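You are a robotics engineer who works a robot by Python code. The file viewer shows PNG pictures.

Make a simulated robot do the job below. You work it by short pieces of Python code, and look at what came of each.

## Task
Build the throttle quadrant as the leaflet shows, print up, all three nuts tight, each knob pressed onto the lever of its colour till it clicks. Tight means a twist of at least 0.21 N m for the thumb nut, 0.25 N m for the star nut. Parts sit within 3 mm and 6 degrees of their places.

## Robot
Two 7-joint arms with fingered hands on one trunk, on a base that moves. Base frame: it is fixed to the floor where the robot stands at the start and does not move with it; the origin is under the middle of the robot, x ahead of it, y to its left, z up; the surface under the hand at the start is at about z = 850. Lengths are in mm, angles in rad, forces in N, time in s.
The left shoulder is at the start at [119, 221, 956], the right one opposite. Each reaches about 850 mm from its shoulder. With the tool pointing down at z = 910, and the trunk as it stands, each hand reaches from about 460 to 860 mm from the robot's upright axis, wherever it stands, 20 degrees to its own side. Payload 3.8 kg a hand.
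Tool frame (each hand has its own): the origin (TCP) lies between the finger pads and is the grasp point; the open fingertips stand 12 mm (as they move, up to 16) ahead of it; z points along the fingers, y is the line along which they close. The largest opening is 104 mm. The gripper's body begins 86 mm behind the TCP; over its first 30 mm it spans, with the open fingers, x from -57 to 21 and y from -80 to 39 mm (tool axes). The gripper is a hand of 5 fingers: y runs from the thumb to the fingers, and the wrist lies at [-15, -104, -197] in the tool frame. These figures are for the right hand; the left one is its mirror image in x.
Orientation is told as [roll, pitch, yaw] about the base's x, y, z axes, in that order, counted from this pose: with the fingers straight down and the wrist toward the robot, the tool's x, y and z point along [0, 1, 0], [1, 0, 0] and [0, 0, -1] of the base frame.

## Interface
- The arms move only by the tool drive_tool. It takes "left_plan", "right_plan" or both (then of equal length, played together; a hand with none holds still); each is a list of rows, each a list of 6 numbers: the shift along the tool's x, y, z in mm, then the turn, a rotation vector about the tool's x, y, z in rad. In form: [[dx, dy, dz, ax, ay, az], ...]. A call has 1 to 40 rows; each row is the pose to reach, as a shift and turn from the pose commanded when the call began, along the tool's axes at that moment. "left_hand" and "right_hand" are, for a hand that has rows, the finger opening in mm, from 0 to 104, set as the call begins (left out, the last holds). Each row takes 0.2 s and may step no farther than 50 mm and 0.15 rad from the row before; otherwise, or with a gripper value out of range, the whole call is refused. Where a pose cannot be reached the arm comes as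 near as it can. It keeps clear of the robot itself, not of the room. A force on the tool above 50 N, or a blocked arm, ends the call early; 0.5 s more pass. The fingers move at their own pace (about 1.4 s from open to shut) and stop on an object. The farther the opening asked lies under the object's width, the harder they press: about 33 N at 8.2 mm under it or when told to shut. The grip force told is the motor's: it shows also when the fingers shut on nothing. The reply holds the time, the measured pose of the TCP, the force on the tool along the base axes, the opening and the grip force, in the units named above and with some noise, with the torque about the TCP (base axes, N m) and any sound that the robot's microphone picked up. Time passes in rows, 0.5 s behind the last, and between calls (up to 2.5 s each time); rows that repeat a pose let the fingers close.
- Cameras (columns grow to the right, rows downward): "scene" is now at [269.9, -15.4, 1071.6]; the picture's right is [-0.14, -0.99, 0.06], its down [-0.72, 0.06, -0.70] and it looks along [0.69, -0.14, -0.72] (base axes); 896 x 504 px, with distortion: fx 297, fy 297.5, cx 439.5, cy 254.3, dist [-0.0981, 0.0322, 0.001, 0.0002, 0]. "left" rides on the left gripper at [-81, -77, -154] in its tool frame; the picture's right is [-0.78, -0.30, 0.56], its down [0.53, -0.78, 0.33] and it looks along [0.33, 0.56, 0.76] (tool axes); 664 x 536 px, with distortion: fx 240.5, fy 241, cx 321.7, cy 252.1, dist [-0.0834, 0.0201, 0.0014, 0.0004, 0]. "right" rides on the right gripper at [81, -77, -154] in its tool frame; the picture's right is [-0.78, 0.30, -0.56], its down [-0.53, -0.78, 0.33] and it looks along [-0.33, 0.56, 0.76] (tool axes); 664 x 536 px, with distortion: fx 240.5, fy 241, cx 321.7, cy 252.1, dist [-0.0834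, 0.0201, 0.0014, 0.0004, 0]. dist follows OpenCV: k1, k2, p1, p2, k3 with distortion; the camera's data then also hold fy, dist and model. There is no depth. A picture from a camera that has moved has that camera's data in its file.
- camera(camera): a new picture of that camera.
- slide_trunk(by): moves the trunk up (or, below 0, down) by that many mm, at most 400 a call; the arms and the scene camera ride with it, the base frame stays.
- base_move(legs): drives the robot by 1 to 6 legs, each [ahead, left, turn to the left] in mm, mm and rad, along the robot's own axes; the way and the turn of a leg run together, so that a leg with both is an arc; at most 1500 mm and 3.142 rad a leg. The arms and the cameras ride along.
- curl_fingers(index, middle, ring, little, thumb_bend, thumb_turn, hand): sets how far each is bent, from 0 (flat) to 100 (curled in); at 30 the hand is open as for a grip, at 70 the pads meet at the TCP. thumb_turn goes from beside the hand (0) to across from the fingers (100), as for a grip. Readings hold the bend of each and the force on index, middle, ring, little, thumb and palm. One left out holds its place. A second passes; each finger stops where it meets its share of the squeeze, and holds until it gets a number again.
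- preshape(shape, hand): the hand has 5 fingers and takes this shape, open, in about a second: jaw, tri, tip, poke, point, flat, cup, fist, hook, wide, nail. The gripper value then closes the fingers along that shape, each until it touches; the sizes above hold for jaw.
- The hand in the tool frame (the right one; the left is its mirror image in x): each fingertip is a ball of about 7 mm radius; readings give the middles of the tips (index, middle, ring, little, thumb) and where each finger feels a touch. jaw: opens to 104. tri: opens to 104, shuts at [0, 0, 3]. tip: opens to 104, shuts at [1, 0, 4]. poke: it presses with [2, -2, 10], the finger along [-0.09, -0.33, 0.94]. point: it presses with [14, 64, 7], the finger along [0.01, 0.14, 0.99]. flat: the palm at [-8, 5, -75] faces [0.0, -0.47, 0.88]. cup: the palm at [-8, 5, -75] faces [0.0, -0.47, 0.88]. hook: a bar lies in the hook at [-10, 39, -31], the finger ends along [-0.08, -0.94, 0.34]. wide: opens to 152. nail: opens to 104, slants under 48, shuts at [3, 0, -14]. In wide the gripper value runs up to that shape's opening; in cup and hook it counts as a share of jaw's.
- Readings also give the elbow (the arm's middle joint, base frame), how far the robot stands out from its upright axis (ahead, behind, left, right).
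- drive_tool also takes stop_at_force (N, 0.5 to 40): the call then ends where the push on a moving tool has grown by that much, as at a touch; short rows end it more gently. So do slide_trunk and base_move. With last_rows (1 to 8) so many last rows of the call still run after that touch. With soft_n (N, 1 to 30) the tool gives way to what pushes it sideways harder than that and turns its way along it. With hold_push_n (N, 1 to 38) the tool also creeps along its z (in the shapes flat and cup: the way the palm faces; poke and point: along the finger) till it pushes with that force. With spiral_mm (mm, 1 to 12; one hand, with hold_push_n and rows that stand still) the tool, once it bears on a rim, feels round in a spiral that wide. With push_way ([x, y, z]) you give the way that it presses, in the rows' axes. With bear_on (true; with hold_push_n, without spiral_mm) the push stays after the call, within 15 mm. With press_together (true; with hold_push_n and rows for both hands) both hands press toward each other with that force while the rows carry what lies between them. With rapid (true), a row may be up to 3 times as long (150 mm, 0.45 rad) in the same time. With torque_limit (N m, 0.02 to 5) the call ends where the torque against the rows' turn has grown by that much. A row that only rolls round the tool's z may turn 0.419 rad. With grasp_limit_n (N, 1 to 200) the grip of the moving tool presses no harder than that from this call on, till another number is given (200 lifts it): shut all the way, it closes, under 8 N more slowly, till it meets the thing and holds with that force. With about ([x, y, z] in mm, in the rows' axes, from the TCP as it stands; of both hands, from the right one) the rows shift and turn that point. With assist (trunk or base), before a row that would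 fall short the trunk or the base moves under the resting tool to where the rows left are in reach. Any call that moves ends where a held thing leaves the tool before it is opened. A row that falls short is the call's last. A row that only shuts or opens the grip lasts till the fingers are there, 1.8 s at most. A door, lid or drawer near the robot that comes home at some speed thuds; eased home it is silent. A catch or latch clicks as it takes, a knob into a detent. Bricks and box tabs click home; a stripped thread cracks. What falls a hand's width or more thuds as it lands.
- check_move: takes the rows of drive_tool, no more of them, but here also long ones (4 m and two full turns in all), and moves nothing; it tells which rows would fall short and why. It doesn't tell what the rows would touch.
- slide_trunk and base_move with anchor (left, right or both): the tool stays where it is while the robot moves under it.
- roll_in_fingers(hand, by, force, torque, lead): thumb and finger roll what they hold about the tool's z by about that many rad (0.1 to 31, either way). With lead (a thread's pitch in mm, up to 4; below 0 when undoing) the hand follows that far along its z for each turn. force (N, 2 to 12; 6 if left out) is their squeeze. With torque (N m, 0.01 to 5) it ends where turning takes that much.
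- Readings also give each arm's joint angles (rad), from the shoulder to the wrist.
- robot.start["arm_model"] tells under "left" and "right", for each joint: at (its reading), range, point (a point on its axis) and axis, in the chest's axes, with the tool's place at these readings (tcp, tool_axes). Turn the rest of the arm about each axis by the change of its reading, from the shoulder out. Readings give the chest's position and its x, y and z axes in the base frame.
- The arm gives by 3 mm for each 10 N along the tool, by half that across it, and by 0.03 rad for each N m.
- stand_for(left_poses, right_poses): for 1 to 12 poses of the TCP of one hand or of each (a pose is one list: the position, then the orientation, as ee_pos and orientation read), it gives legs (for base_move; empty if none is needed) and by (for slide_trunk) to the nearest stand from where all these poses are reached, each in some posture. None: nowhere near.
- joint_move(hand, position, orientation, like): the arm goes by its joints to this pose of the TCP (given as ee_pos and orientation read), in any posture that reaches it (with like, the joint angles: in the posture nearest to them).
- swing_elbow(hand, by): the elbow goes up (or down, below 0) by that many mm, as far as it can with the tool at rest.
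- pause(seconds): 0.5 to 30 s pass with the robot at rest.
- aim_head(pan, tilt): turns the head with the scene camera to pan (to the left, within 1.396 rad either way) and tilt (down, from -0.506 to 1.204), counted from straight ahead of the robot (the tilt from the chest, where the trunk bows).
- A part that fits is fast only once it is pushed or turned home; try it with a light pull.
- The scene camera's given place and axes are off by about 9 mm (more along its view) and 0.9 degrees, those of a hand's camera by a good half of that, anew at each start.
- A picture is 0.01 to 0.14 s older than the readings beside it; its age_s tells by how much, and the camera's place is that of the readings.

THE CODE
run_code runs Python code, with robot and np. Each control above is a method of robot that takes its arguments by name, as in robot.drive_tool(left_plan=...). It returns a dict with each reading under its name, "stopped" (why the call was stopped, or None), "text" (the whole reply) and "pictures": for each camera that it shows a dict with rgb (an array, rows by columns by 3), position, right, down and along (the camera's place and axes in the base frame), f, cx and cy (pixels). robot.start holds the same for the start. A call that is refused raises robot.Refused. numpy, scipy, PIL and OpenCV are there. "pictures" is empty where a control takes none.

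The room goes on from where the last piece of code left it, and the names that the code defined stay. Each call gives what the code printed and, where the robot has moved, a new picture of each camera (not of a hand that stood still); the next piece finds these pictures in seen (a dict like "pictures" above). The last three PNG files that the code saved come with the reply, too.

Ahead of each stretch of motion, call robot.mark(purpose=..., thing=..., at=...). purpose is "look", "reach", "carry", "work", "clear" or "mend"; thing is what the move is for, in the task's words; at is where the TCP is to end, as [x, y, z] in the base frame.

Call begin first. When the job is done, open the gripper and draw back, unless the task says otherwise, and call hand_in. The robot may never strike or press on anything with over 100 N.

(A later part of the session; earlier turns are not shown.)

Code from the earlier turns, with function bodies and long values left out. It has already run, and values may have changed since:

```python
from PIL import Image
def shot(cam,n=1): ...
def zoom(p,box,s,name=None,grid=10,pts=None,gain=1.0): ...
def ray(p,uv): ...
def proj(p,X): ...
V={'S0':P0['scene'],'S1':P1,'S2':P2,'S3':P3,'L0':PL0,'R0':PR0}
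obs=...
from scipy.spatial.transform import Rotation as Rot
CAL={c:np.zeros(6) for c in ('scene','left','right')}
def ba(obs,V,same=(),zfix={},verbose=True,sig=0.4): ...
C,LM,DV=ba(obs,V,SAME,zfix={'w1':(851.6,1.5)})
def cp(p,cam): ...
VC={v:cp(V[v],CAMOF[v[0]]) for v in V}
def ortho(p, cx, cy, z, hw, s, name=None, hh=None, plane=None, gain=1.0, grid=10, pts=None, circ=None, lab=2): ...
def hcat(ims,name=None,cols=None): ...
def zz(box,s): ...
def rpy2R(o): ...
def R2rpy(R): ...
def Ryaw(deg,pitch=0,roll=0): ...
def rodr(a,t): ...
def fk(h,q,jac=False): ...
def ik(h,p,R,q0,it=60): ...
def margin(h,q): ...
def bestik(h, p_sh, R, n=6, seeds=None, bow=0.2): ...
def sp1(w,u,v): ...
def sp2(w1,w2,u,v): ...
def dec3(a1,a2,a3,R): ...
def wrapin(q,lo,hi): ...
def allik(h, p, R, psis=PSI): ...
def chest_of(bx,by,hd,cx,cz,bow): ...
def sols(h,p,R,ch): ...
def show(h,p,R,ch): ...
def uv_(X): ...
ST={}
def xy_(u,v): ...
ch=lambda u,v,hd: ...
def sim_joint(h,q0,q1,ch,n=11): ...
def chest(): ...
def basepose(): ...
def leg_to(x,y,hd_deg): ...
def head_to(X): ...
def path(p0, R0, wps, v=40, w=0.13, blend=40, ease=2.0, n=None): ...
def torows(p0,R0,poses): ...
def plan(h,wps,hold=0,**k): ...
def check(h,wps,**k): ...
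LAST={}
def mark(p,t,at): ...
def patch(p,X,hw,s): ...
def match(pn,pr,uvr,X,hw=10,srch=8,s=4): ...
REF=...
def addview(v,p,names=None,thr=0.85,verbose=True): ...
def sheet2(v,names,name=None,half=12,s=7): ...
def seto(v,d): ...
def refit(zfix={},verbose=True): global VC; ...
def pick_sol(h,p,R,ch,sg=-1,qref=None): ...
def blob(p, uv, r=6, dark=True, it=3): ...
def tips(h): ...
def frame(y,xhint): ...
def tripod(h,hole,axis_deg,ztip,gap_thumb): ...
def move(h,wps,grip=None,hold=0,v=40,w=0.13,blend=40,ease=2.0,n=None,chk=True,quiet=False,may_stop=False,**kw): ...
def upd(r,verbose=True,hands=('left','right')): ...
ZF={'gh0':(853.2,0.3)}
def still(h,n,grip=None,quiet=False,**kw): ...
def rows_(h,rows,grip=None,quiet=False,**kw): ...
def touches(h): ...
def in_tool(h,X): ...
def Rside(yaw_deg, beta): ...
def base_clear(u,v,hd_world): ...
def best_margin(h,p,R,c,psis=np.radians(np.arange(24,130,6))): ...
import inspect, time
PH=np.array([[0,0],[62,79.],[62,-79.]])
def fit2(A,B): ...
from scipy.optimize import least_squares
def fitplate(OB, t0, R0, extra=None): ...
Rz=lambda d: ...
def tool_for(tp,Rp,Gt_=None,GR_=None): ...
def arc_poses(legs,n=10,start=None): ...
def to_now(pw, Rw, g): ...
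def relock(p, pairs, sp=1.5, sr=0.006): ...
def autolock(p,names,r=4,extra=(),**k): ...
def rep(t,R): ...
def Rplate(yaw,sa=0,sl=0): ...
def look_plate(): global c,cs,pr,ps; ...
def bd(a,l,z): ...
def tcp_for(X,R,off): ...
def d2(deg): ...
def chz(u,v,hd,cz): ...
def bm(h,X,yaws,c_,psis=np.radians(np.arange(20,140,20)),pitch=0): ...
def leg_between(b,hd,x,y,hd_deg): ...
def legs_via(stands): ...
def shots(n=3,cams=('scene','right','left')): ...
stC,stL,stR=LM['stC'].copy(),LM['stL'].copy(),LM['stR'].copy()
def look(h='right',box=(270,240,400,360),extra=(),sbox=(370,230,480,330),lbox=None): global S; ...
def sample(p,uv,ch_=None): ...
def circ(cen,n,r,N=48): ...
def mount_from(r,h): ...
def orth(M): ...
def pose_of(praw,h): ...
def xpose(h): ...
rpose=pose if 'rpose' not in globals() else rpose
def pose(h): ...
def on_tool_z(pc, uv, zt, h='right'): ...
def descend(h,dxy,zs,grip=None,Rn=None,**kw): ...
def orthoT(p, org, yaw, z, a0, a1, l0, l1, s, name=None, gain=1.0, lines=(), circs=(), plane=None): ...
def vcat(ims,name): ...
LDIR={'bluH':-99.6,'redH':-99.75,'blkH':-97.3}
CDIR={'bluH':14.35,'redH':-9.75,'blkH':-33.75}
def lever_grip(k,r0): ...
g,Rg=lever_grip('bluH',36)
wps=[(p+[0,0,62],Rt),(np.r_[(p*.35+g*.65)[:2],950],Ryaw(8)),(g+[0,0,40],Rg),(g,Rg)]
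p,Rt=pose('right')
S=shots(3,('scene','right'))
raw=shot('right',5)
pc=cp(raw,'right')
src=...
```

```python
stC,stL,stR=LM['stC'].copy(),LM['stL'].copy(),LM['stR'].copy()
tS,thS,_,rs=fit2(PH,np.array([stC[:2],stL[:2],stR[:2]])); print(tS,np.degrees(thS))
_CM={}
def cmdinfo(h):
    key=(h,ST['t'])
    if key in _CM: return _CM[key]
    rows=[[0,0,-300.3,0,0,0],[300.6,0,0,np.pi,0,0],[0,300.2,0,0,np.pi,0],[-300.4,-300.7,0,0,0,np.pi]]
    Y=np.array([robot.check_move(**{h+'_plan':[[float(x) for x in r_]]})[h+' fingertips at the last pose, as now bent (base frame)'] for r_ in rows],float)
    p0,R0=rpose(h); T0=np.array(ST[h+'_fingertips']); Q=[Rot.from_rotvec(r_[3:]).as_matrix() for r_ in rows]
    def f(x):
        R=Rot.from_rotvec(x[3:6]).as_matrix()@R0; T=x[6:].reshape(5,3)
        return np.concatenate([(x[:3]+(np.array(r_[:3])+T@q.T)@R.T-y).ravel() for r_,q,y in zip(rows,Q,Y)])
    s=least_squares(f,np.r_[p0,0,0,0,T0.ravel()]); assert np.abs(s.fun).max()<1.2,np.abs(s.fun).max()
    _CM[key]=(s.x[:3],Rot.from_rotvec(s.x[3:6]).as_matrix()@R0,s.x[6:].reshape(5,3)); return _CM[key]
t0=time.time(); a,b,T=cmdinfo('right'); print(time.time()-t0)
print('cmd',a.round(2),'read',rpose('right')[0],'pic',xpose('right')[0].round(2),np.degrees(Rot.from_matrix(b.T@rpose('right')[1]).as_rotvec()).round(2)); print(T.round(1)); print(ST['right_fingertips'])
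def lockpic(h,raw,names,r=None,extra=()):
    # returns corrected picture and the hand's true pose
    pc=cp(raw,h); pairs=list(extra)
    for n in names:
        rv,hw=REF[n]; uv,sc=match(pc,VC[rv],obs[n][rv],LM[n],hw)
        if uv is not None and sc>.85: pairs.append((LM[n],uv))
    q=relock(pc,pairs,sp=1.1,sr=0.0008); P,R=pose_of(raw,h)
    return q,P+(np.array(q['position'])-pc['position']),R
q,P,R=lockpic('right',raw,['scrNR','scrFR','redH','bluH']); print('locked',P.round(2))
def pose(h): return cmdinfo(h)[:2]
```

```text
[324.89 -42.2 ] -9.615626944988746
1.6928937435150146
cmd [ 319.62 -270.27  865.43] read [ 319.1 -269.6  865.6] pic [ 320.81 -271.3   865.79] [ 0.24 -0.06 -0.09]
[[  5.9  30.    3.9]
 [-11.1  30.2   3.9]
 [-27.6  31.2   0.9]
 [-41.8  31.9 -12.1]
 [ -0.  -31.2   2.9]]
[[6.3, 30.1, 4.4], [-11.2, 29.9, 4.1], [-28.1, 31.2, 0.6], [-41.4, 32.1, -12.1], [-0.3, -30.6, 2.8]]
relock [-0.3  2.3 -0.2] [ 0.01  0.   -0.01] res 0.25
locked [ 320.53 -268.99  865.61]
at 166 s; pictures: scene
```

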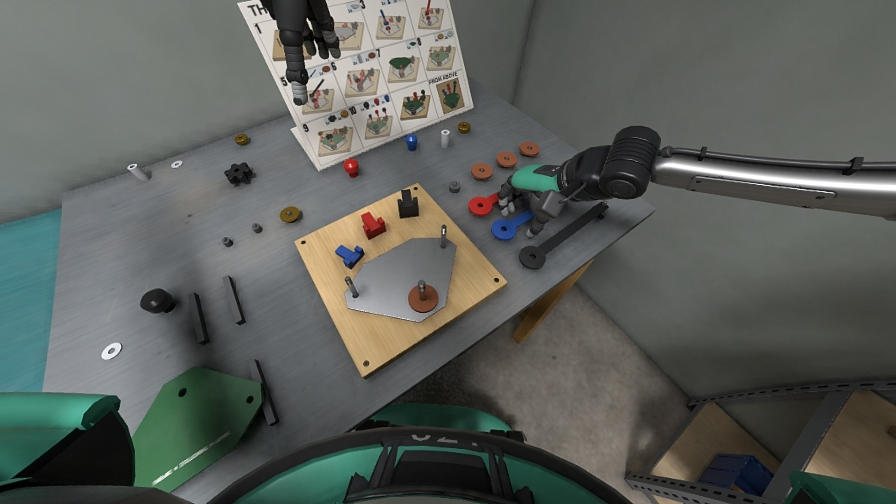

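```python
r=rows_('right',[[-1.8,1.5,-0.6,0,0,0]]*5,grip=0,grasp_limit_n=16)
print(cmdinfo('right')[2].round(1))
raw=shot('right',3); q,P,R=lockpic('right',raw,['scrNR','scrFR','redH']); print(P,cmdinfo('right')[0])
zoom(q,(200,200,430,400),5,'a.png',pts=proj(q,np.r_[P+cmdinfo('right')[2]@R.T,[LM['bluH']]]))
```

```text
t167.5 right [ 320.3 -272.8  866.9] [-0.1  0.1 -9.5] F [0.1, 0.2, -0.7] T [-0.01, 0.01, 0.02] w 11.9 g 16.2 ff [2.3, 0.7, 1.8, 0.0, 4.5, 0.0] q [ 1.74  1.   -1.91  2.05  1.1  -0.72  0.58]
  >> left_mean force: [0.29, 0.1, -0.1]
  >> right_mean force: [-0.04, 0.1, -0.12]
  >> right_touch: [[7.3, 6.2, 4.2], [-10.9, 4.8, 2.9], [-28.1, 4.5, 1.8], -, [0.2, -11.8, 3.6]]
  >> right joints allow a turn about the tool's z of: [2.443, -3.316]
[[  5.7  11.9   4.4]
 [-11.   10.8   4.4]
 [-28.2   8.9   1.4]
 [-42.9  12.9 -11.6]
 [  1.  -18.1   3.4]]
relock [0.9 1.7 0.1] [ 0.01  0.   -0.01] res 0.21
[ 321.91 -270.09  866.73] [ 320.75 -272.29  866.18]
at 167 s; pictures: scene, right, a.png
```

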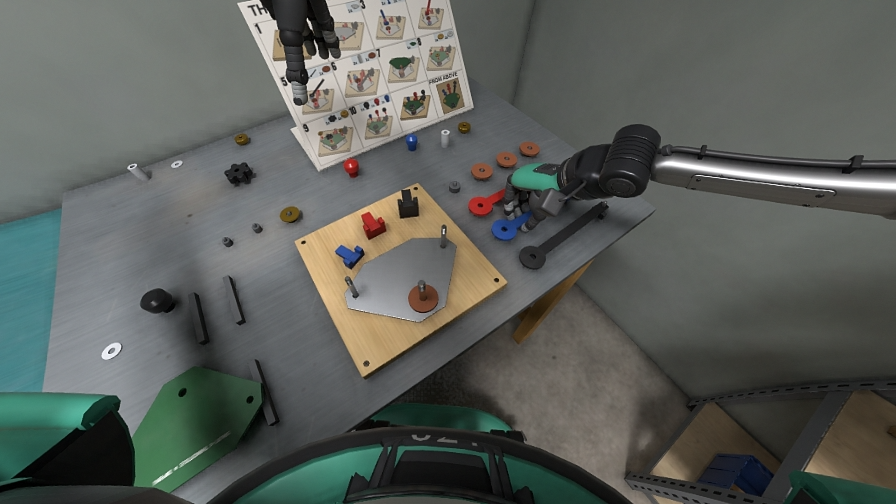

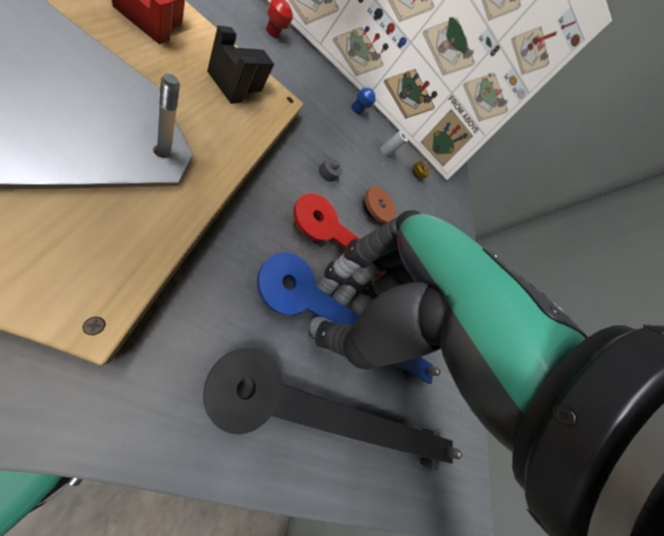

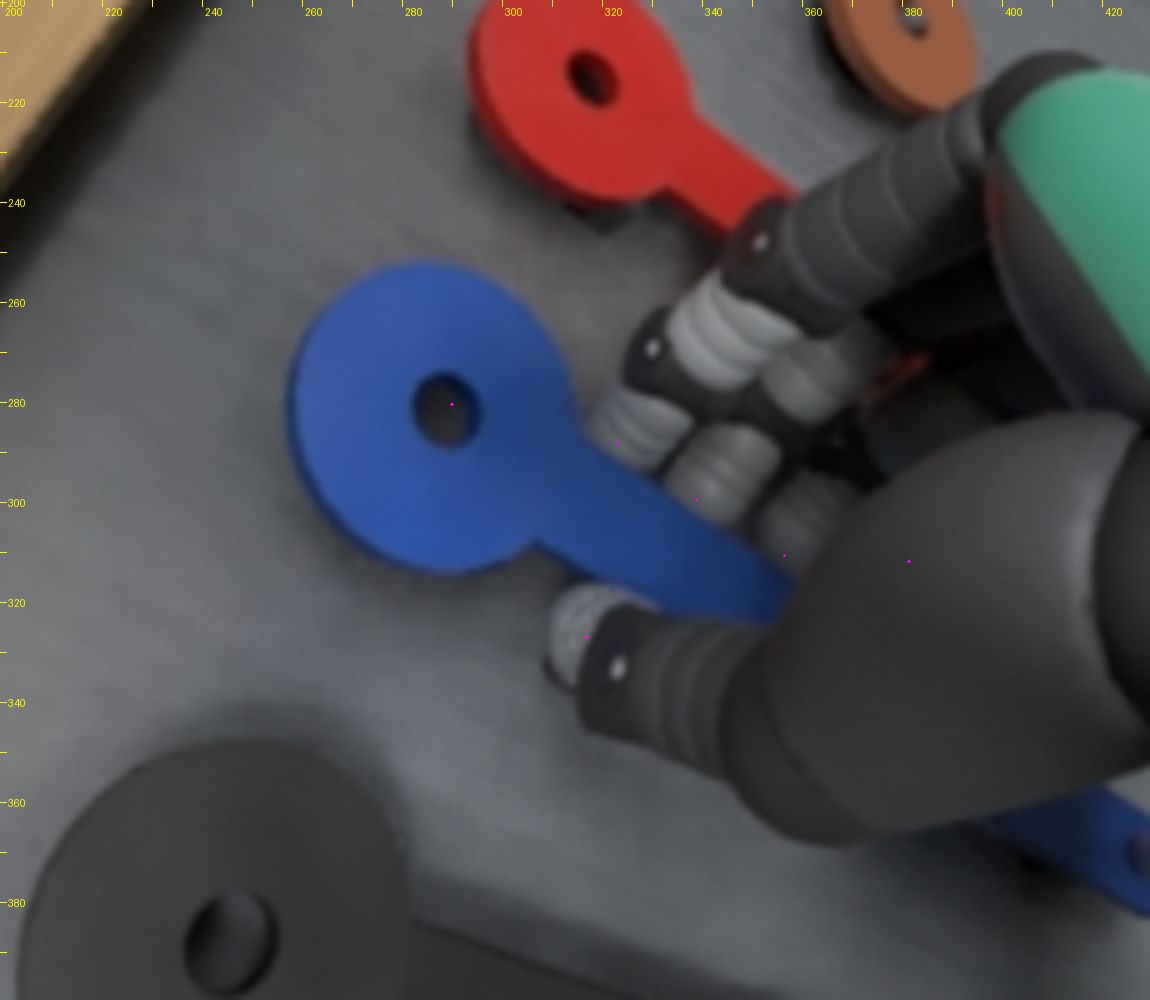

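```python
im=orthoT(q,LM['bluH'],-99.6,866.2,-30,190,-35,35,6,'a.png',gain=1.6,lines=(-9,9),circs=[(0,0,22),(0,0,5.5)])
```

```text
at 167 s; pictures: a.png
```

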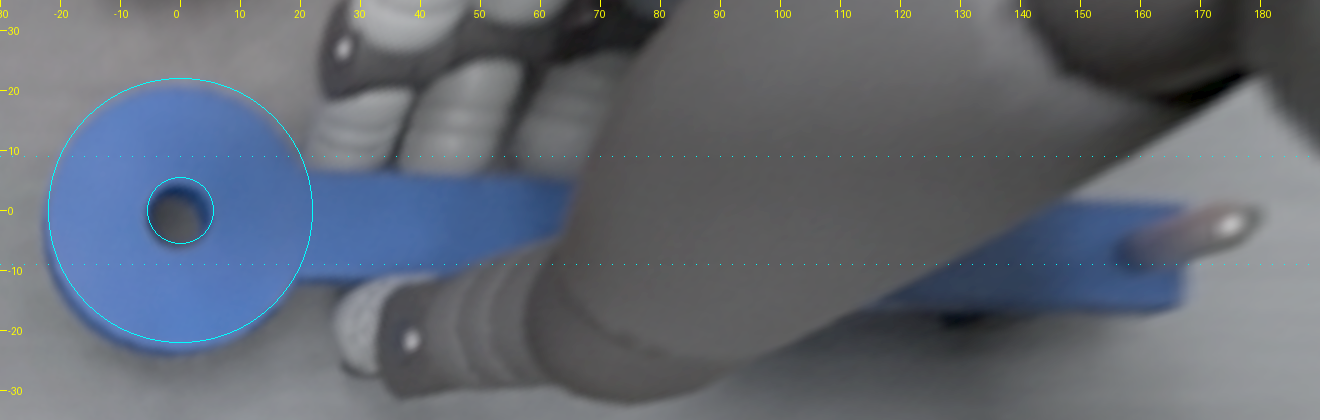

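```python
hole=np.r_[LM['bluH'][:2],866.2]-0.3*d2(-99.6)-1.3*d2(-9.6)
Gt=R.T@(hole-P); GR=R.T@Rz(-99.6-2.2); print(Gt,GR)
a,Ra=tool_for(stC+[0,0,6+9],Rz(CDIR['bluH'])); print(a,np.degrees(R2rpy(Ra)))
p,Rt=pose('right')
wps=[(p+[0,0,50],Rt),(np.r_[(p*.75+a*.25)[:2],958],Ryaw(15)),(a+[0,0,16],Ra),(a,Ra)]
check('right',wps,v=30,w=.13,blend=25)
mark('carry','blue lever',a-[0,0,55])
r=move('right',wps,v=30,w=.13,blend=25,hold=1,grasp_limit_n=26,grip=0)
```

```text
[35.11 -0.35  0.53] [[-1.   -0.04 -0.  ]
 [-0.04  1.   -0.  ]
 [ 0.   -0.   -1.  ]]
[358.48 -31.73 941.21] [ -0.     0.13 106.73]
20 rows: every row is in reach
right fingertips at the last pose, as now bent (base frame): [[349.0, -22.0, 937.0], [366.0, -18.0, 937.0], [383.0, -15.0, 940.0], [396.0, -7.0, 953.0], [363.0, -49.0, 938.0]]
t172.2 right [358.3 -31.  940.6] [  0.1   0.  106.5] F [-0.1, 0.4, -0.3] T [-0.04, -0.02, -0.05] w 0.0 g 11.7 ff [1.2, 0.0, 0.0, 0.0, 1.8, 0.6] q [ 1.68  0.29 -1.61  1.67  2.18 -1.39 -1.39]
  >> right_touch: [[10.3, 15.6, -62.3], -, -, -, [-2.6, -10.2, -35.8]]
  >> right joints allow a turn about the tool's z of: [3.84, -1.92]
at 172 s; pictures: scene, right
```

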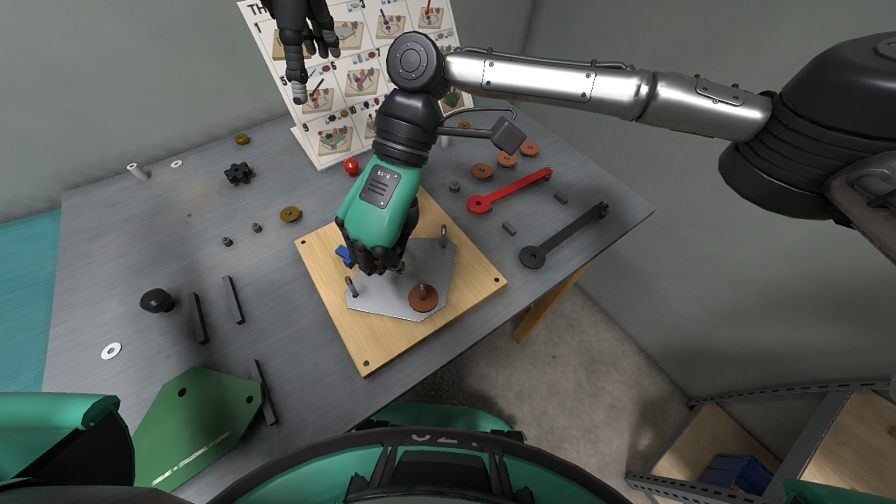

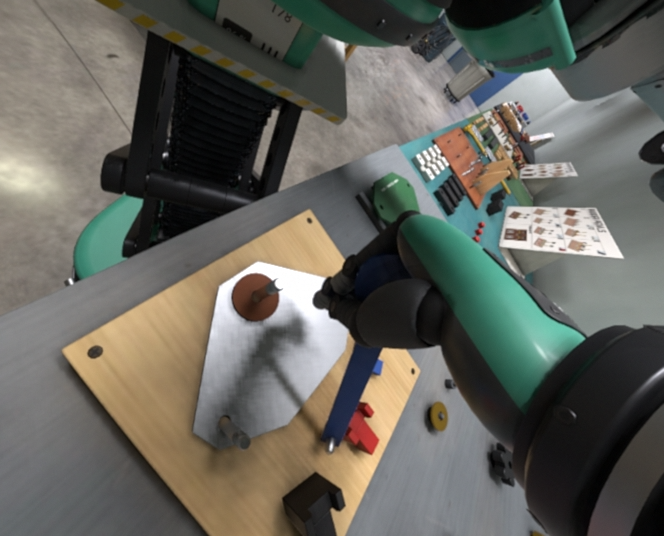

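```python
print(LAST['r']['text'][-1500:])
S=shots(4)
zoom(S['right'],(280,220,450,470),5,'a.png',gain=2.0); zoom(S['scene'],(310,160,470,330),6,'b.png',gain=1.5); zoom(S['left'],(330,110,664,520),3,'c.png',gain=1.4)
```

```text
2.2
left_ee_pos: [551.1, -85.6, 1104.2]
left_orientation: [0.001, 0.002, -0.841]
left_ft_force: [0.3, 0.2, -0.2]
left_wrist_torque: [-0.01, -0.02, -0.03]
left_gripper_width: 103.7
left_grip_force: 0.1
left_shape: jaw
left_bend: [30.0, 30.0, 30.0, 30.0, 30.0, 97.0]
left_finger forces: [0.0, 0.0, 0.1, 0.0, 0.0, 0.0]
left_fingertips: [[-6.7, 58.2, 2.3], [10.9, 58.9, 3.3], [28.2, 60.3, -0.2], [43.1, 56.5, -19.0], [-0.5, -58.0, 2.4]]
left_joint angles: [1.85, 1.021, -1.297, 2.054, 1.278, -1.552, 1.0]
left_elbow: [572.8, 298.5, 1195.3]
right_ee_pos: [358.3, -31.0, 940.6]
right_orientation: [0.002, 0.0, 1.858]
right_ft_force: [-0.1, 0.4, -0.3]
right_wrist_torque: [-0.04, -0.02, -0.05]
right_gripper_width: 0.0
right_grip_force: 11.7
right_shape: jaw
right_bend: [71.0, 71.0, 72.0, 72.0, 73.0, 100.0]
right_finger forces: [1.2, 0.0, 0.0, 0.0, 1.8, 0.6]
right_fingertips: [[5.7, 0.4, 2.6], [-11.4, 2.5, 4.1], [-27.1, 0.3, -0.3], [-41.8, 1.7, -12.1], [-2.2, 3.4, -1.5]]
right_touch: [[10.3, 15.6, -62.3], -, -, -, [-2.6, -10.2, -35.8]]
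right_joint angles: [1.676, 0.286, -1.606, 1.669, 2.18, -1.388, -1.388]
right_elbow: [106.2, -268.7, 1150.4]
right joints allow a turn about the tool's z of: [3.84, -1.92]
trunk travel left (down, up): [-237.0, 220.0]
robot x, y, heading: [89.1, 162.1, -0.837]
stands out: [570.0, 336.0, 526.0, 363.0]
chest position: [91.5, 155.8, 1164.0]
chest axes: [[0.6629, -0.7378, -0.1277], [0.7438, 0.6683, -0.0001], [0.0854, -0.0949, 0.9918]]
head pan, tilt: [0.068, 0.864]
at 172 s; pictures: a.png, b.png, c.png
```

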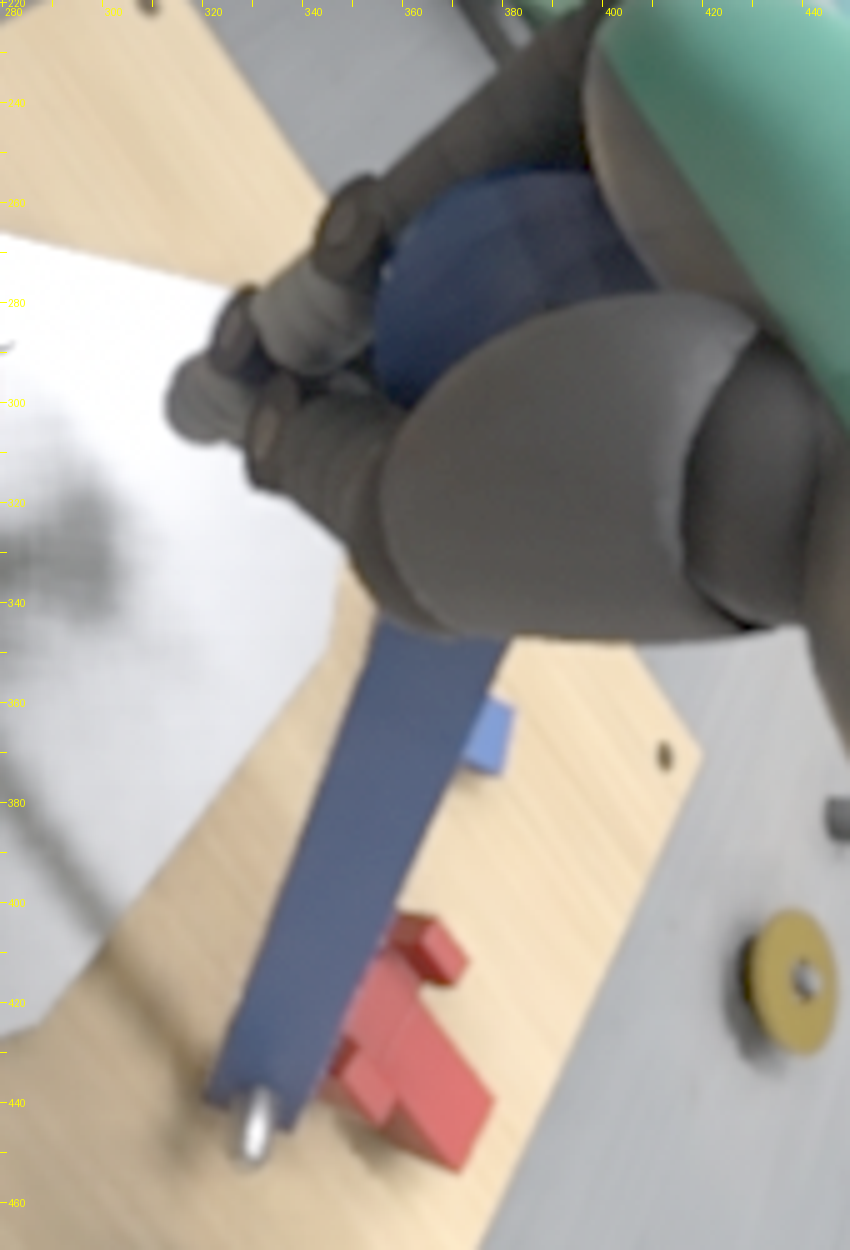

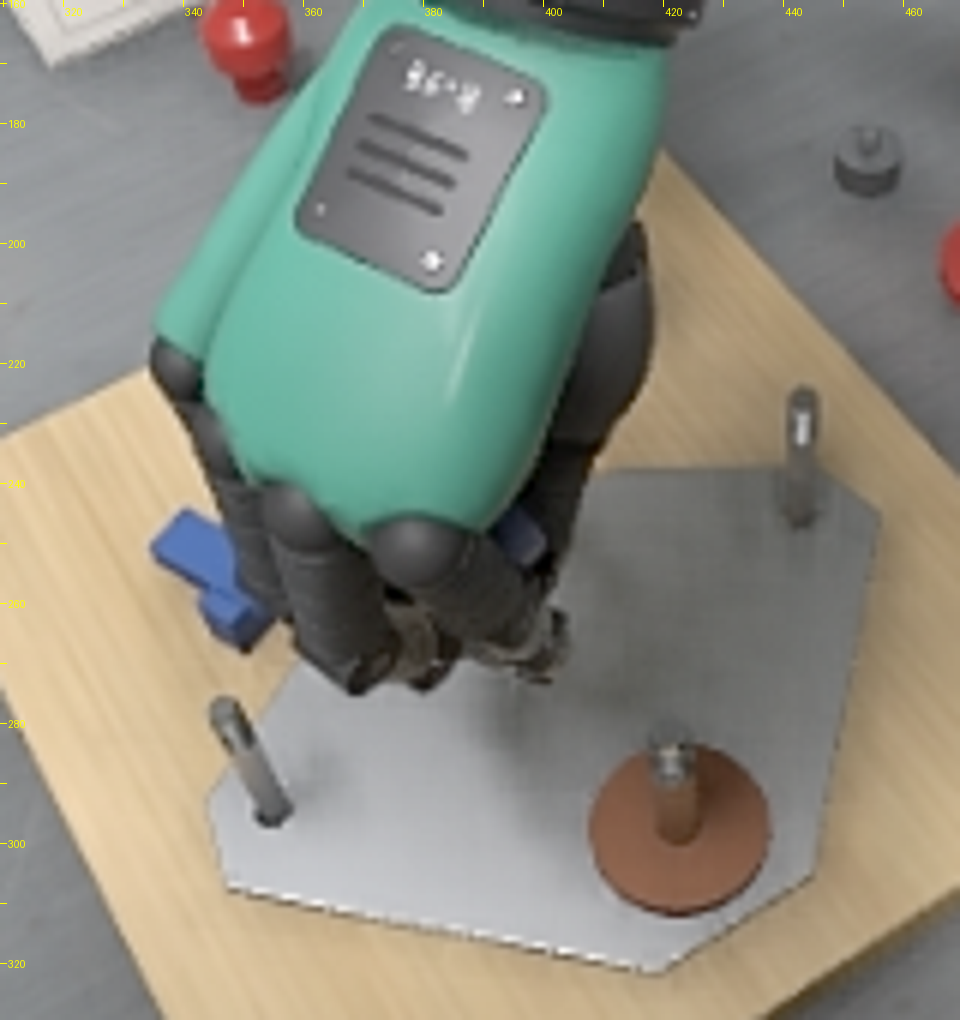

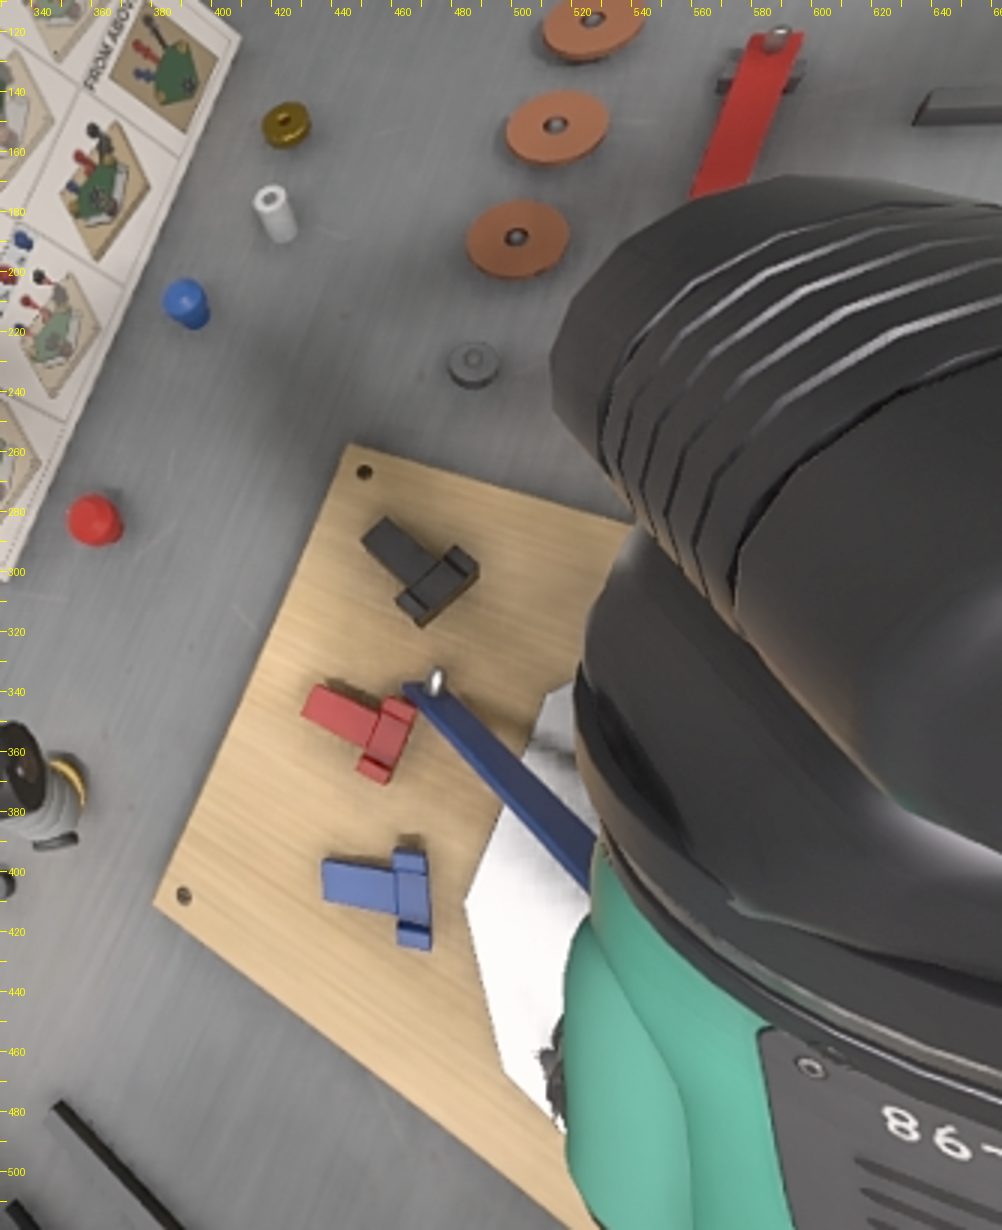

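```python
rawr=shot('right',4); rawl=shot('left',4)
qr,P,R=lockpic('right',rawr,['scrNR','scrNL','scrFL','gold']); ql,PLh,RLh=lockpic('left',rawl,['scrFR','scrFL','d2','d3','sp1'])
print(P,cmdinfo('right')[0])
zoom(qr,(305,400,365,460),14,'a.png',gain=2.0); zoom(ql,(450,320,535,415),11,'b.png',gain=1.8)
```

```text
relock [ 1.4 -1.9 -0.1] [-0.01 -0.01 -0.02] res 0.29
Traceback (most recent call last):
  File "code117", line 3, in <module>
    qr,P,R=lockpic('right',rawr,['scrNR','scrNL','scrFL','gold']); ql,PLh,RLh=lockpic('left',rawl,['scrFR','scrFL','d2','d3','sp1'])
                                                                              ~~~~~~~^^^^^^^^^^^^^^^^^^^^^^^^^^^^^^^^^^^^^^^^^^^^^^^
  File "code112", line 22, in lockpic
    rv,hw=REF[n]; uv,sc=match(pc,VC[rv],obs[n][rv],LM[n],hw)
          ~~~^^^
KeyError: 'sp1'
at 172 s; pictures: none, as the robot has not moved
```

```python
print(list(REF))
ql,PLh,RLh=lockpic('left',rawl,['scrFR','scrFL','w2'],extra=[(LM['d2'],blob(cp(rawl,'left'),(502,188.5),6))])
print(P,cmdinfo('right')[0])
zoom(qr,(305,400,365,460),14,'a.png',gain=2.0); zoom(ql,(450,320,535,415),11,'b.png',gain=1.8)
```

```text
['scrFL', 'scrFR', 'scrNL', 'scrNR', 'w1', 'w2', 'gold', 'ch0', 'ch1', 'ch2', 'd1', 'd2', 'd3', 'd4', 'redH', 'bluH', 'blkH']
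relock [0.7 0.7 0.1] [ 0.01 -0.01  0.02] res 0.16
[359.47 -33.68 941.12] [358.57 -31.84 941.13]
at 172 s; pictures: scene, a.png, b.png
```

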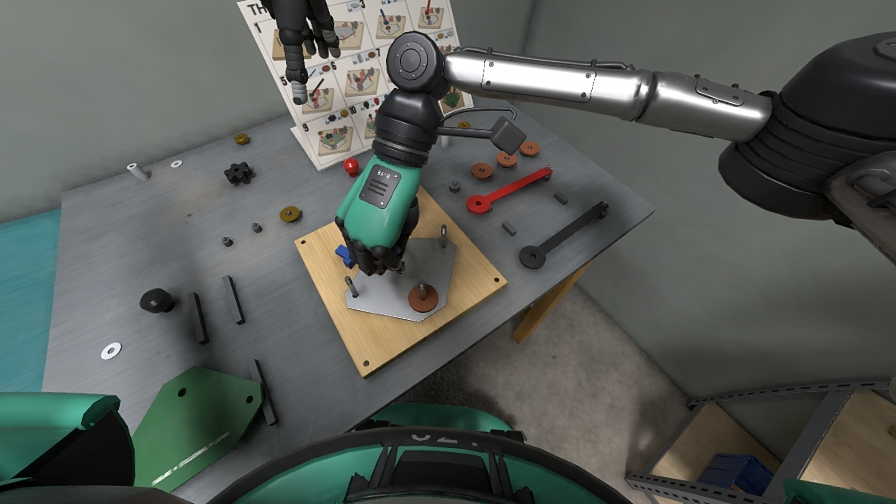

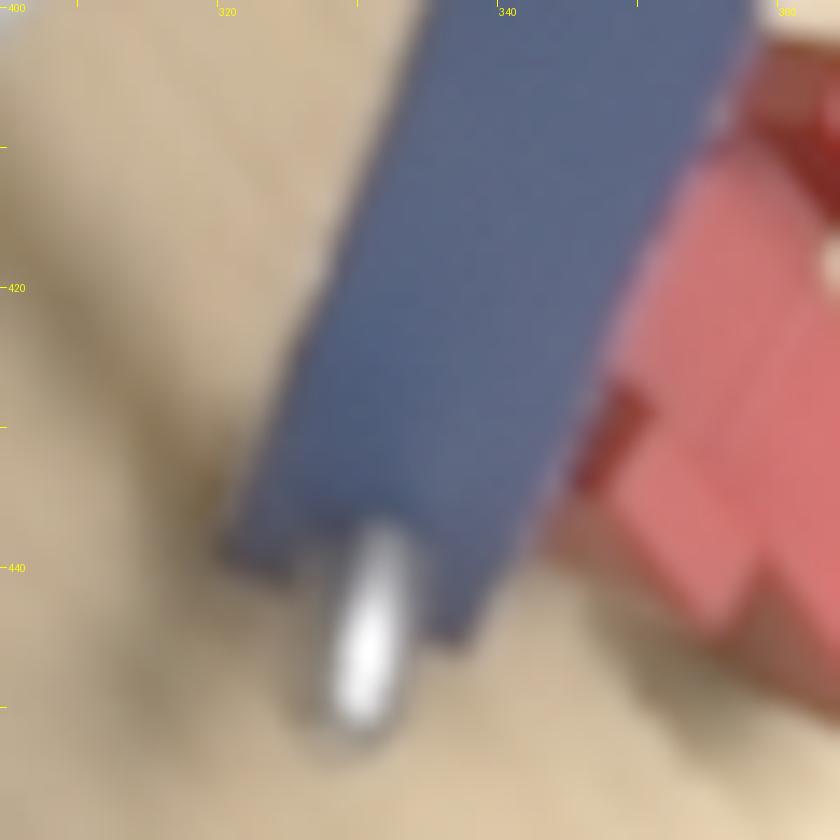

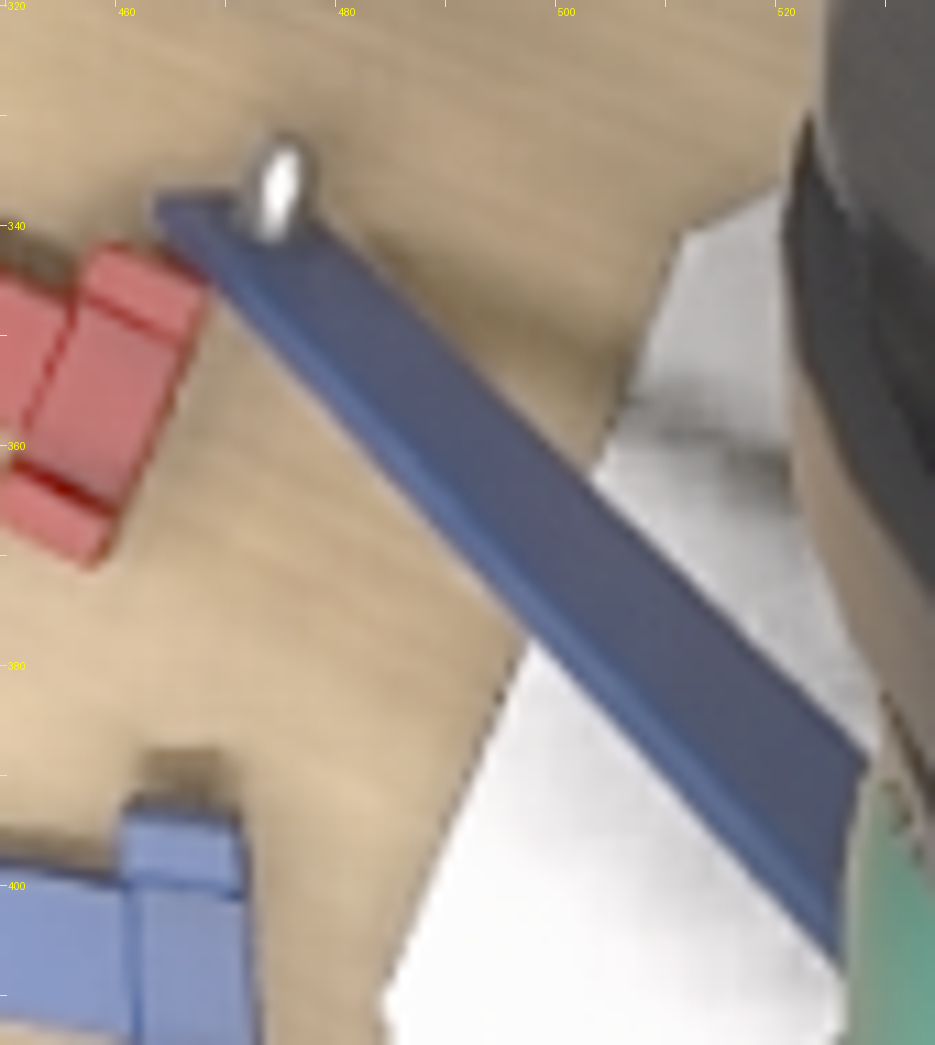

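```python
def fitgen(pts,lines,t0,R0,rims=(),extra=None):
    # pts: (pic,xyz,uv,w); lines: (pic,xyzA,xyzB,uv,w); rims: (pic,centre,r,uv,w)
    def f(x):
        R=Rot.from_rotvec(x[3:]).as_matrix()@R0; t=x[:3]; r=[]
        for p,X,uv,w in pts: r+=list((proj(p,t+R@np.array(X,float))[0]-uv)*w)
        for p,A,B,uv,w in lines:
            o=np.array(p['position']); n=np.cross(t+R@np.array(A,float)-o,t+R@np.array(B,float)-o); n/=np.linalg.norm(n); d=ray(p,uv)[0]; r.append(n@d/np.linalg.norm(d)*p['f']*w)
        for p,C,rad,uv,w in rims:
            o=np.array(p['position']); d=ray(p,uv)[0]; c_=t+R@np.array(C,float); X=o+d*((c_-o)@R[:,2])/(d@R[:,2]); r.append((np.linalg.norm(X-c_)-rad)*w)
        if extra: r+=list(extra(t,R))
        return np.array(r)
    s=least_squares(f,np.r_[t0,0,0,0]); return s.x[:3],Rot.from_rotvec(s.x[3:]).as_matrix()@R0,s.fun
pts=[(qr,(168,9,0),(338,446),1),(qr,(168,-9,0),(319.5,439.3),1),(ql,(168,9,0),(464,337.3),1)]
E=lambda l,n=0:((0,l,n),(168,l,n))
lines=[(qr,*E(-9),(335,400),1),(qr,*E(-9),(354.5,345.5),1),(qr,*E(9),(359,400),1),(qr,*E(9),(381,347.5),1),(ql,*E(-9),(528.5,389),1),(ql,*E(-9),(480,340.5),1),(ql,*E(9,-6),(526,408),.7),(ql,*E(9,-6),(498,377.5),.7)]
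rims=[(qr,(0,0,0),22,uv,.7) for uv in((354.3,287),(365,263),(385,253.7))]
tl,Rl,res=fitgen(pts,lines,np.array([360,-30,985.]),Rz(-30)@Rot.from_euler('y',25,degrees=True).as_matrix(),rims)
print(tl,Rl,res.round(1)); print('end',tl+Rl@[168,0,0])
Gt=R.T@(tl-P); GR=R.T@Rl; print('in tool',Gt,GR, Gt+GR@[168,0,0])
T=cmdinfo('right')[2]; print('tips in lever',(T-Gt)@GR); print('touch',(np.array([[10.3,15.6,-62.3],[-2.6,-10.2,-35.8]])-Gt)@GR)
print('wrist, cam',(np.array([[-15,-104,-197],[81,-77,-154],[6,45,-32],[-11,47,-32],[-28,45,-32],[-48,40,-40]])-Gt)@GR)
```

```text
[364.49 -28.18 995.47] [[ 0.59  0.81 -0.04]
 [-0.39  0.24 -0.89]
 [-0.71  0.54  0.46]] [ 0.4  0.1 -0.1 -0.1  0.1 -0.2 -0.8 -0.5  0.1  0.8 -0.7 -0.2  0.9  0.8 -0.3 -0.1  0.1]
end [463.09 -94.07 876.47]
in tool [ -6.36   3.81 -54.36] [[-0.45 -0.84  0.29]
 [-0.54 -0.   -0.84]
 [ 0.71 -0.54 -0.46]] [-82.24 -87.26  64.7 ]
tips in lever [[ 37.48 -41.39 -19.49]
 [ 44.62 -26.81 -27.81]
 [ 49.15 -11.38 -28.04]
 [ 47.21   7.21 -28.35]
 [ 35.98 -32.51 -23.53]]
touch [[-19.55  -9.79  -1.4 ]
 [ 19.04 -13.13   4.42]]
wrist, cam [[-38.74  84.37 153.05]
 [-66.26 -19.73 138.96]
 [-12.07 -22.55 -41.17]
 [ -5.48  -8.24 -47.84]
 [  3.29   6.09 -51.15]
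 [  9.36  27.26 -49.18]]
at 172 s; pictures: none, as the robot has not moved
```

```python
raws=shot('scene',4); cs=cp(raws,'scene')
for n in('redH','blkH','d2','d3','d4','gold'):
    rv='S6' if 'S6' in obs[n] else REF[n][0]
    uv,sc=match(cs,VC['S6'],proj(VC['S6'],LM[n])[0],LM[n],REF[n][1]); print(n,None if uv is None else (uv-proj(cs,LM[n])[0]).round(1),round(sc,2))
im=Image.fromarray(np.clip(128+2*(raws['rgb'].astype(int)-V['S6']['rgb']),0,255).astype(np.uint8)).crop((300,100,660,340)).resize((1440,960)); im.save('a.png')
def Rlev(yaw,pitch,roll): return Rz(yaw)@Rot.from_euler('y',pitch,degrees=True).as_matrix()@Rot.from_euler('x',roll,degrees=True).as_matrix()
print('now',Rot.from_matrix(Rl).as_euler('ZYX',degrees=True))
HP=np.array([[6,45,-32],[-11,47,-32],[-28,45,-32],[-48,40,-40],[6,25,-10],[-11,26,-10],[-28,25,-12],[-44,22,-22],[6,1,3],[-11,2,4],[-27,1,0],[-42,2,-12],[-2,3,-1],[0,-20,-25],[-15,-104,-197],[81,-77,-154]],float)
endp=np.r_[LM['bluH'][:2],0]+168*d2(-99.6)
for pit,rol in((20,20),(24,25),(24,35),(28,35),(26,45)):
    Rl2=Rlev(-99.6,pit,rol); t2=np.r_[endp[:2],868]-Rl2@[168,0,0]; a,Ra=tool_for(t2,Rl2); W=a+HP@Ra.T
    print(pit,rol,'hub',t2.round(0),'tcp',a.round(0),'down in tool',(-Ra[2]).round(2),'lowest',W[:,2].min().round(0),HP[W[:,2].argmin()],'wrist',W[-2].round(0),'cam',W[-1].round(0),np.degrees(R2rpy(Ra)).round(0),best_margin('right',a,Ra,chest())[0].round(2))
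```

```text
redH [-2.1 -1.6] 0.96
blkH [-0.  -0.1] 0.97
d2 [-0.1  0.3] 0.65
d3 [-0.1  0.3] 0.18
d4 [-0.   0.1] 0.5
gold [-0.1  0.1] 0.99
now [-33.75  45.1   49.73]
20 20 hub [ 327. -246.  925.] tcp [ 297. -266.  884.] down in tool [-0.14  0.56  0.82] lowest 876.0 [-28.  25. -12.] wrist [ 350. -273. 1101.] cam [ 265. -215. 1064.] [10. 34. 60.] 0.64
24 25 hub [ 326. -250.  936.] tcp [ 300. -267.  891.] down in tool [-0.1   0.48  0.87] lowest 886.0 [-11.   2.   4.] wrist [ 332. -287. 1111.] cam [ 253. -225. 1071.] [ 7. 28. 57.] 0.67
24 35 hub [ 326. -250.  936.] tcp [ 306. -267.  888.] down in tool [0.04 0.41 0.91] lowest 884.0 [-11.   2.   4.] wrist [ 302. -282. 1111.] cam [ 235. -216. 1057.] [-2. 24. 49.] 0.74
28 35 hub [ 325. -255.  947.] tcp [ 306. -269.  897.] down in tool [0.   0.35 0.94] lowest 893.0 [-11.   2.   4.] wrist [ 299. -299. 1118.] cam [ 232. -229. 1068.] [-0. 21. 50.] 0.77
26 45 hub [ 326. -253.  942.] tcp [ 312. -268.  891.] down in tool [0.15 0.3  0.94] lowest 887.0 [6. 1. 3.] wrist [ 271. -283. 1110.] cam [ 219. -212. 1046.] [-9. 17. 42.] 0.63
at 172 s; pictures: a.png
```

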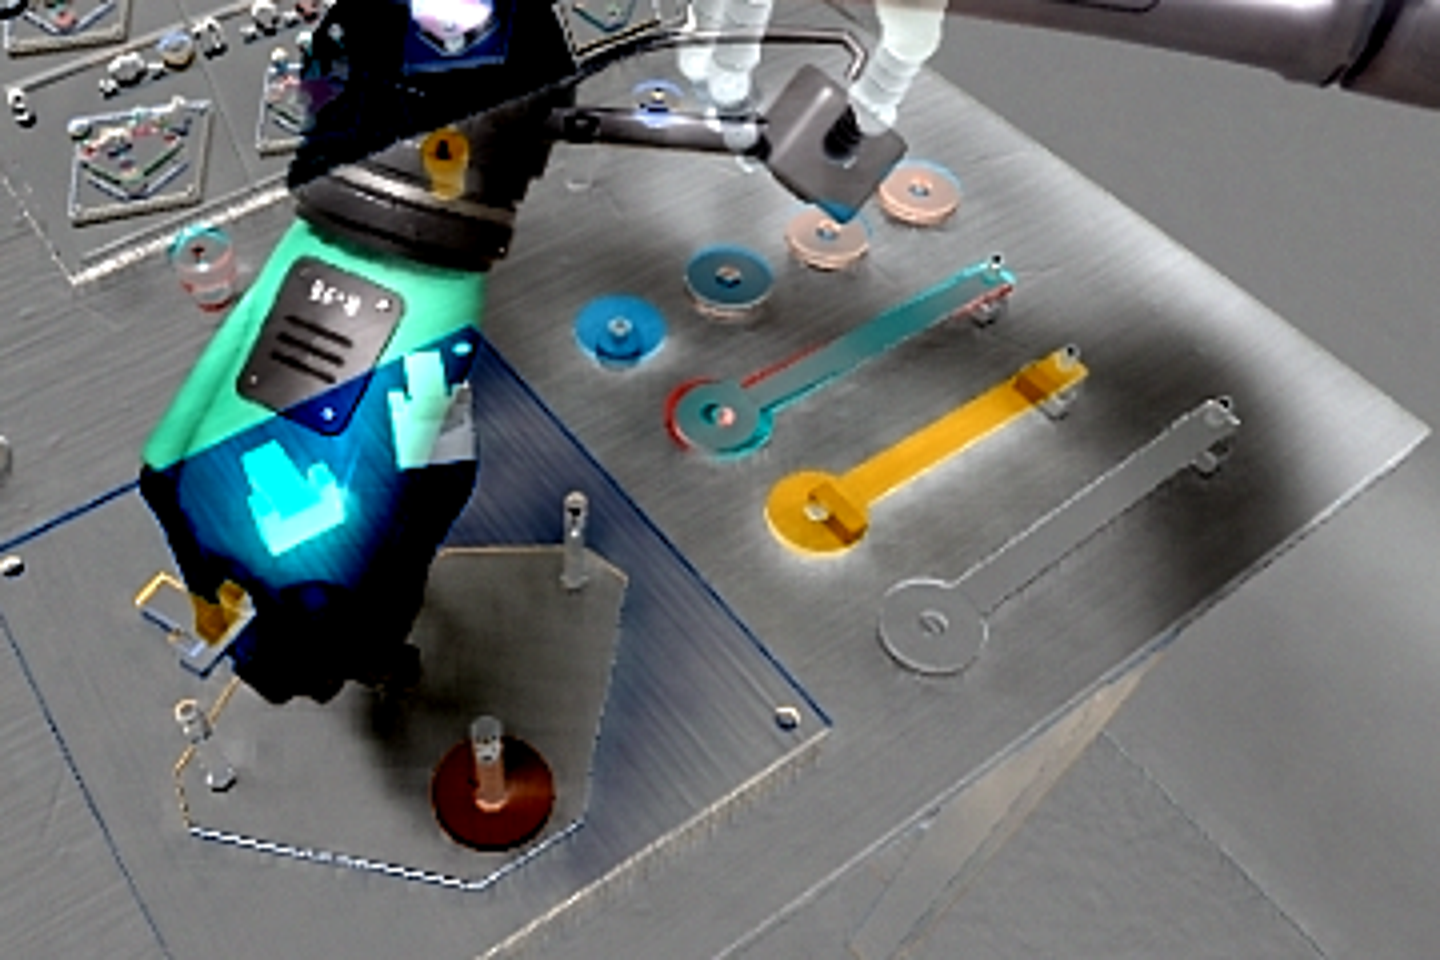

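```python
lh=np.array([790,235,1020.])
mark('reach','white spacer',lh)
r=move('left',[(lh,Ryaw(5))],grip=40,v=40,quiet=True)
end0=tl+Rl@[168,0,0]
def levpose(end,yaw,pit,rol):
    Rl2=Rlev(yaw,pit,rol); return tool_for(np.array(end,float)-Rl2@[168,0,0],Rl2)
w1=levpose(end0+[0,0,25],-34,38,35); w2=levpose(end0+[-3,-5,62],-38,26,22)
print(w1[0],w2[0])
mark('mend','blue lever',w2[0])
r=move('right',[w1,w2],v=12,w=.07,hold=1,may_stop=True)
```

```text
>> right_touch: [[10.5, 13.9, -61.0], -, -, -, [-2.3, -9.4, -36.6]]
[350.05 -38.42 953.32] [341.79 -38.03 967.51]
t177.9 right [341.2 -38.6 966.4] [ 10.4  27.5 121.3] F [0.2, -0.8, 0.4] T [0.03, 0.04, -0.02] w 0.0 g 11.8 ff [0.0, 0.0, 0.3, 0.1, 0.1, 0.0] q [ 1.93  0.11 -1.68  1.8   1.99 -1.54 -1.22]
  >> right joints allow a turn about the tool's z of: [2.269, -1.745]
at 178 s; pictures: scene, right, left
```

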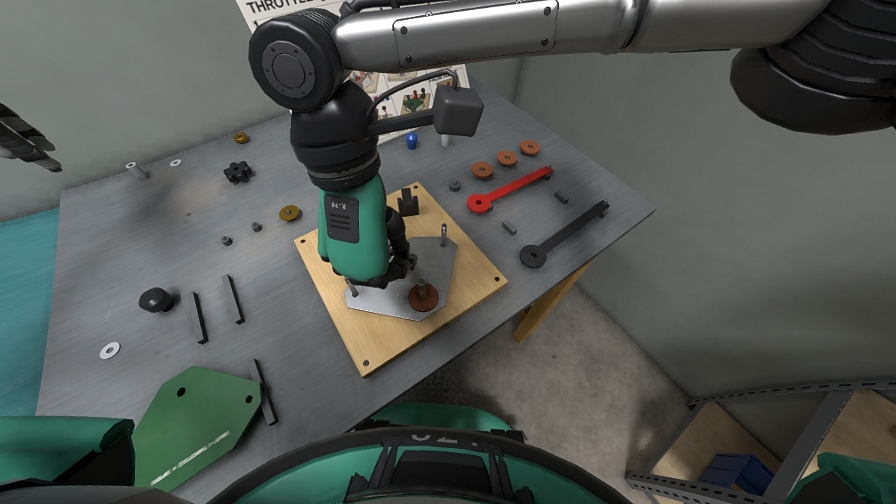

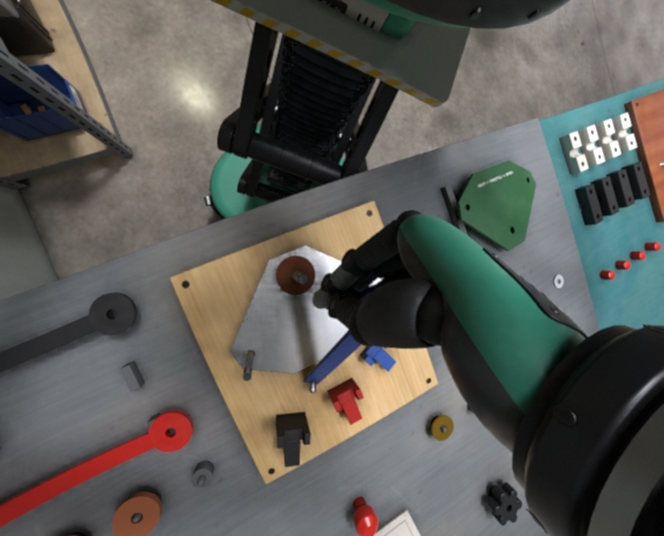

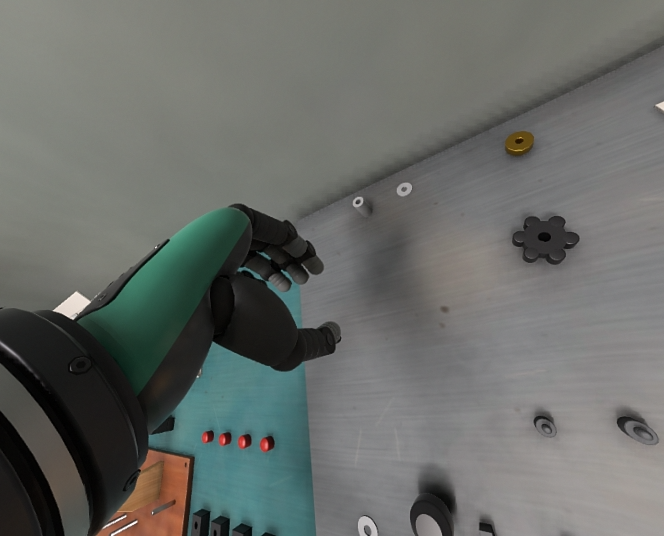

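```python
rawr=shot('right',5); raws=shot('scene',5)
qr,P,R=lockpic('right',rawr,['scrNR','scrNL','scrFL','scrFR','gold']); cs=cp(raws,'scene')
zoom(qr,(290,250,420,405),8,'a.png',gain=2.0); zoom(cs,(320,190,450,310),8,'b.png',gain=2.2)
print(LAST['r']['text'][-900:])
```

```text
relock [ 3.4 -0.8  0.4] [-0.02 -0.03  0.01] res 0.38

right_ee_pos: [341.2, -38.6, 966.4]
right_orientation: [0.182, 0.48, 2.117]
right_ft_force: [0.2, -0.8, 0.4]
right_wrist_torque: [0.03, 0.04, -0.02]
right_gripper_width: 0.0
right_grip_force: 11.8
right_shape: jaw
right_bend: [72.0, 71.0, 72.0, 71.0, 72.0, 100.0]
right_finger forces: [0.0, 0.0, 0.3, 0.1, 0.1, 0.0]
right_fingertips: [[6.9, 0.6, 3.5], [-10.8, 4.0, 3.9], [-27.4, 2.6, -0.7], [-42.9, 5.7, -12.3], [-2.2, 3.4, -1.5]]
right_joint angles: [1.934, 0.108, -1.679, 1.796, 1.988, -1.536, -1.215]
right_elbow: [142.5, -237.1, 1222.7]
right joints allow a turn about the tool's z of: [2.269, -1.745]
trunk travel left (down, up): [-237.0, 220.0]
robot x, y, heading: [89.1, 162.1, -0.837]
stands out: [459.0, 336.0, 641.0, 363.0]
chest position: [91.7, 155.4, 1162.5]
chest axes: [[0.6627, -0.7376, -0.1295], [0.7439, 0.6683, -0.0001], [0.0867, -0.0963, 0.9916]]
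head pan, tilt: [0.068, 0.864]
at 178 s; pictures: a.png, b.png
```

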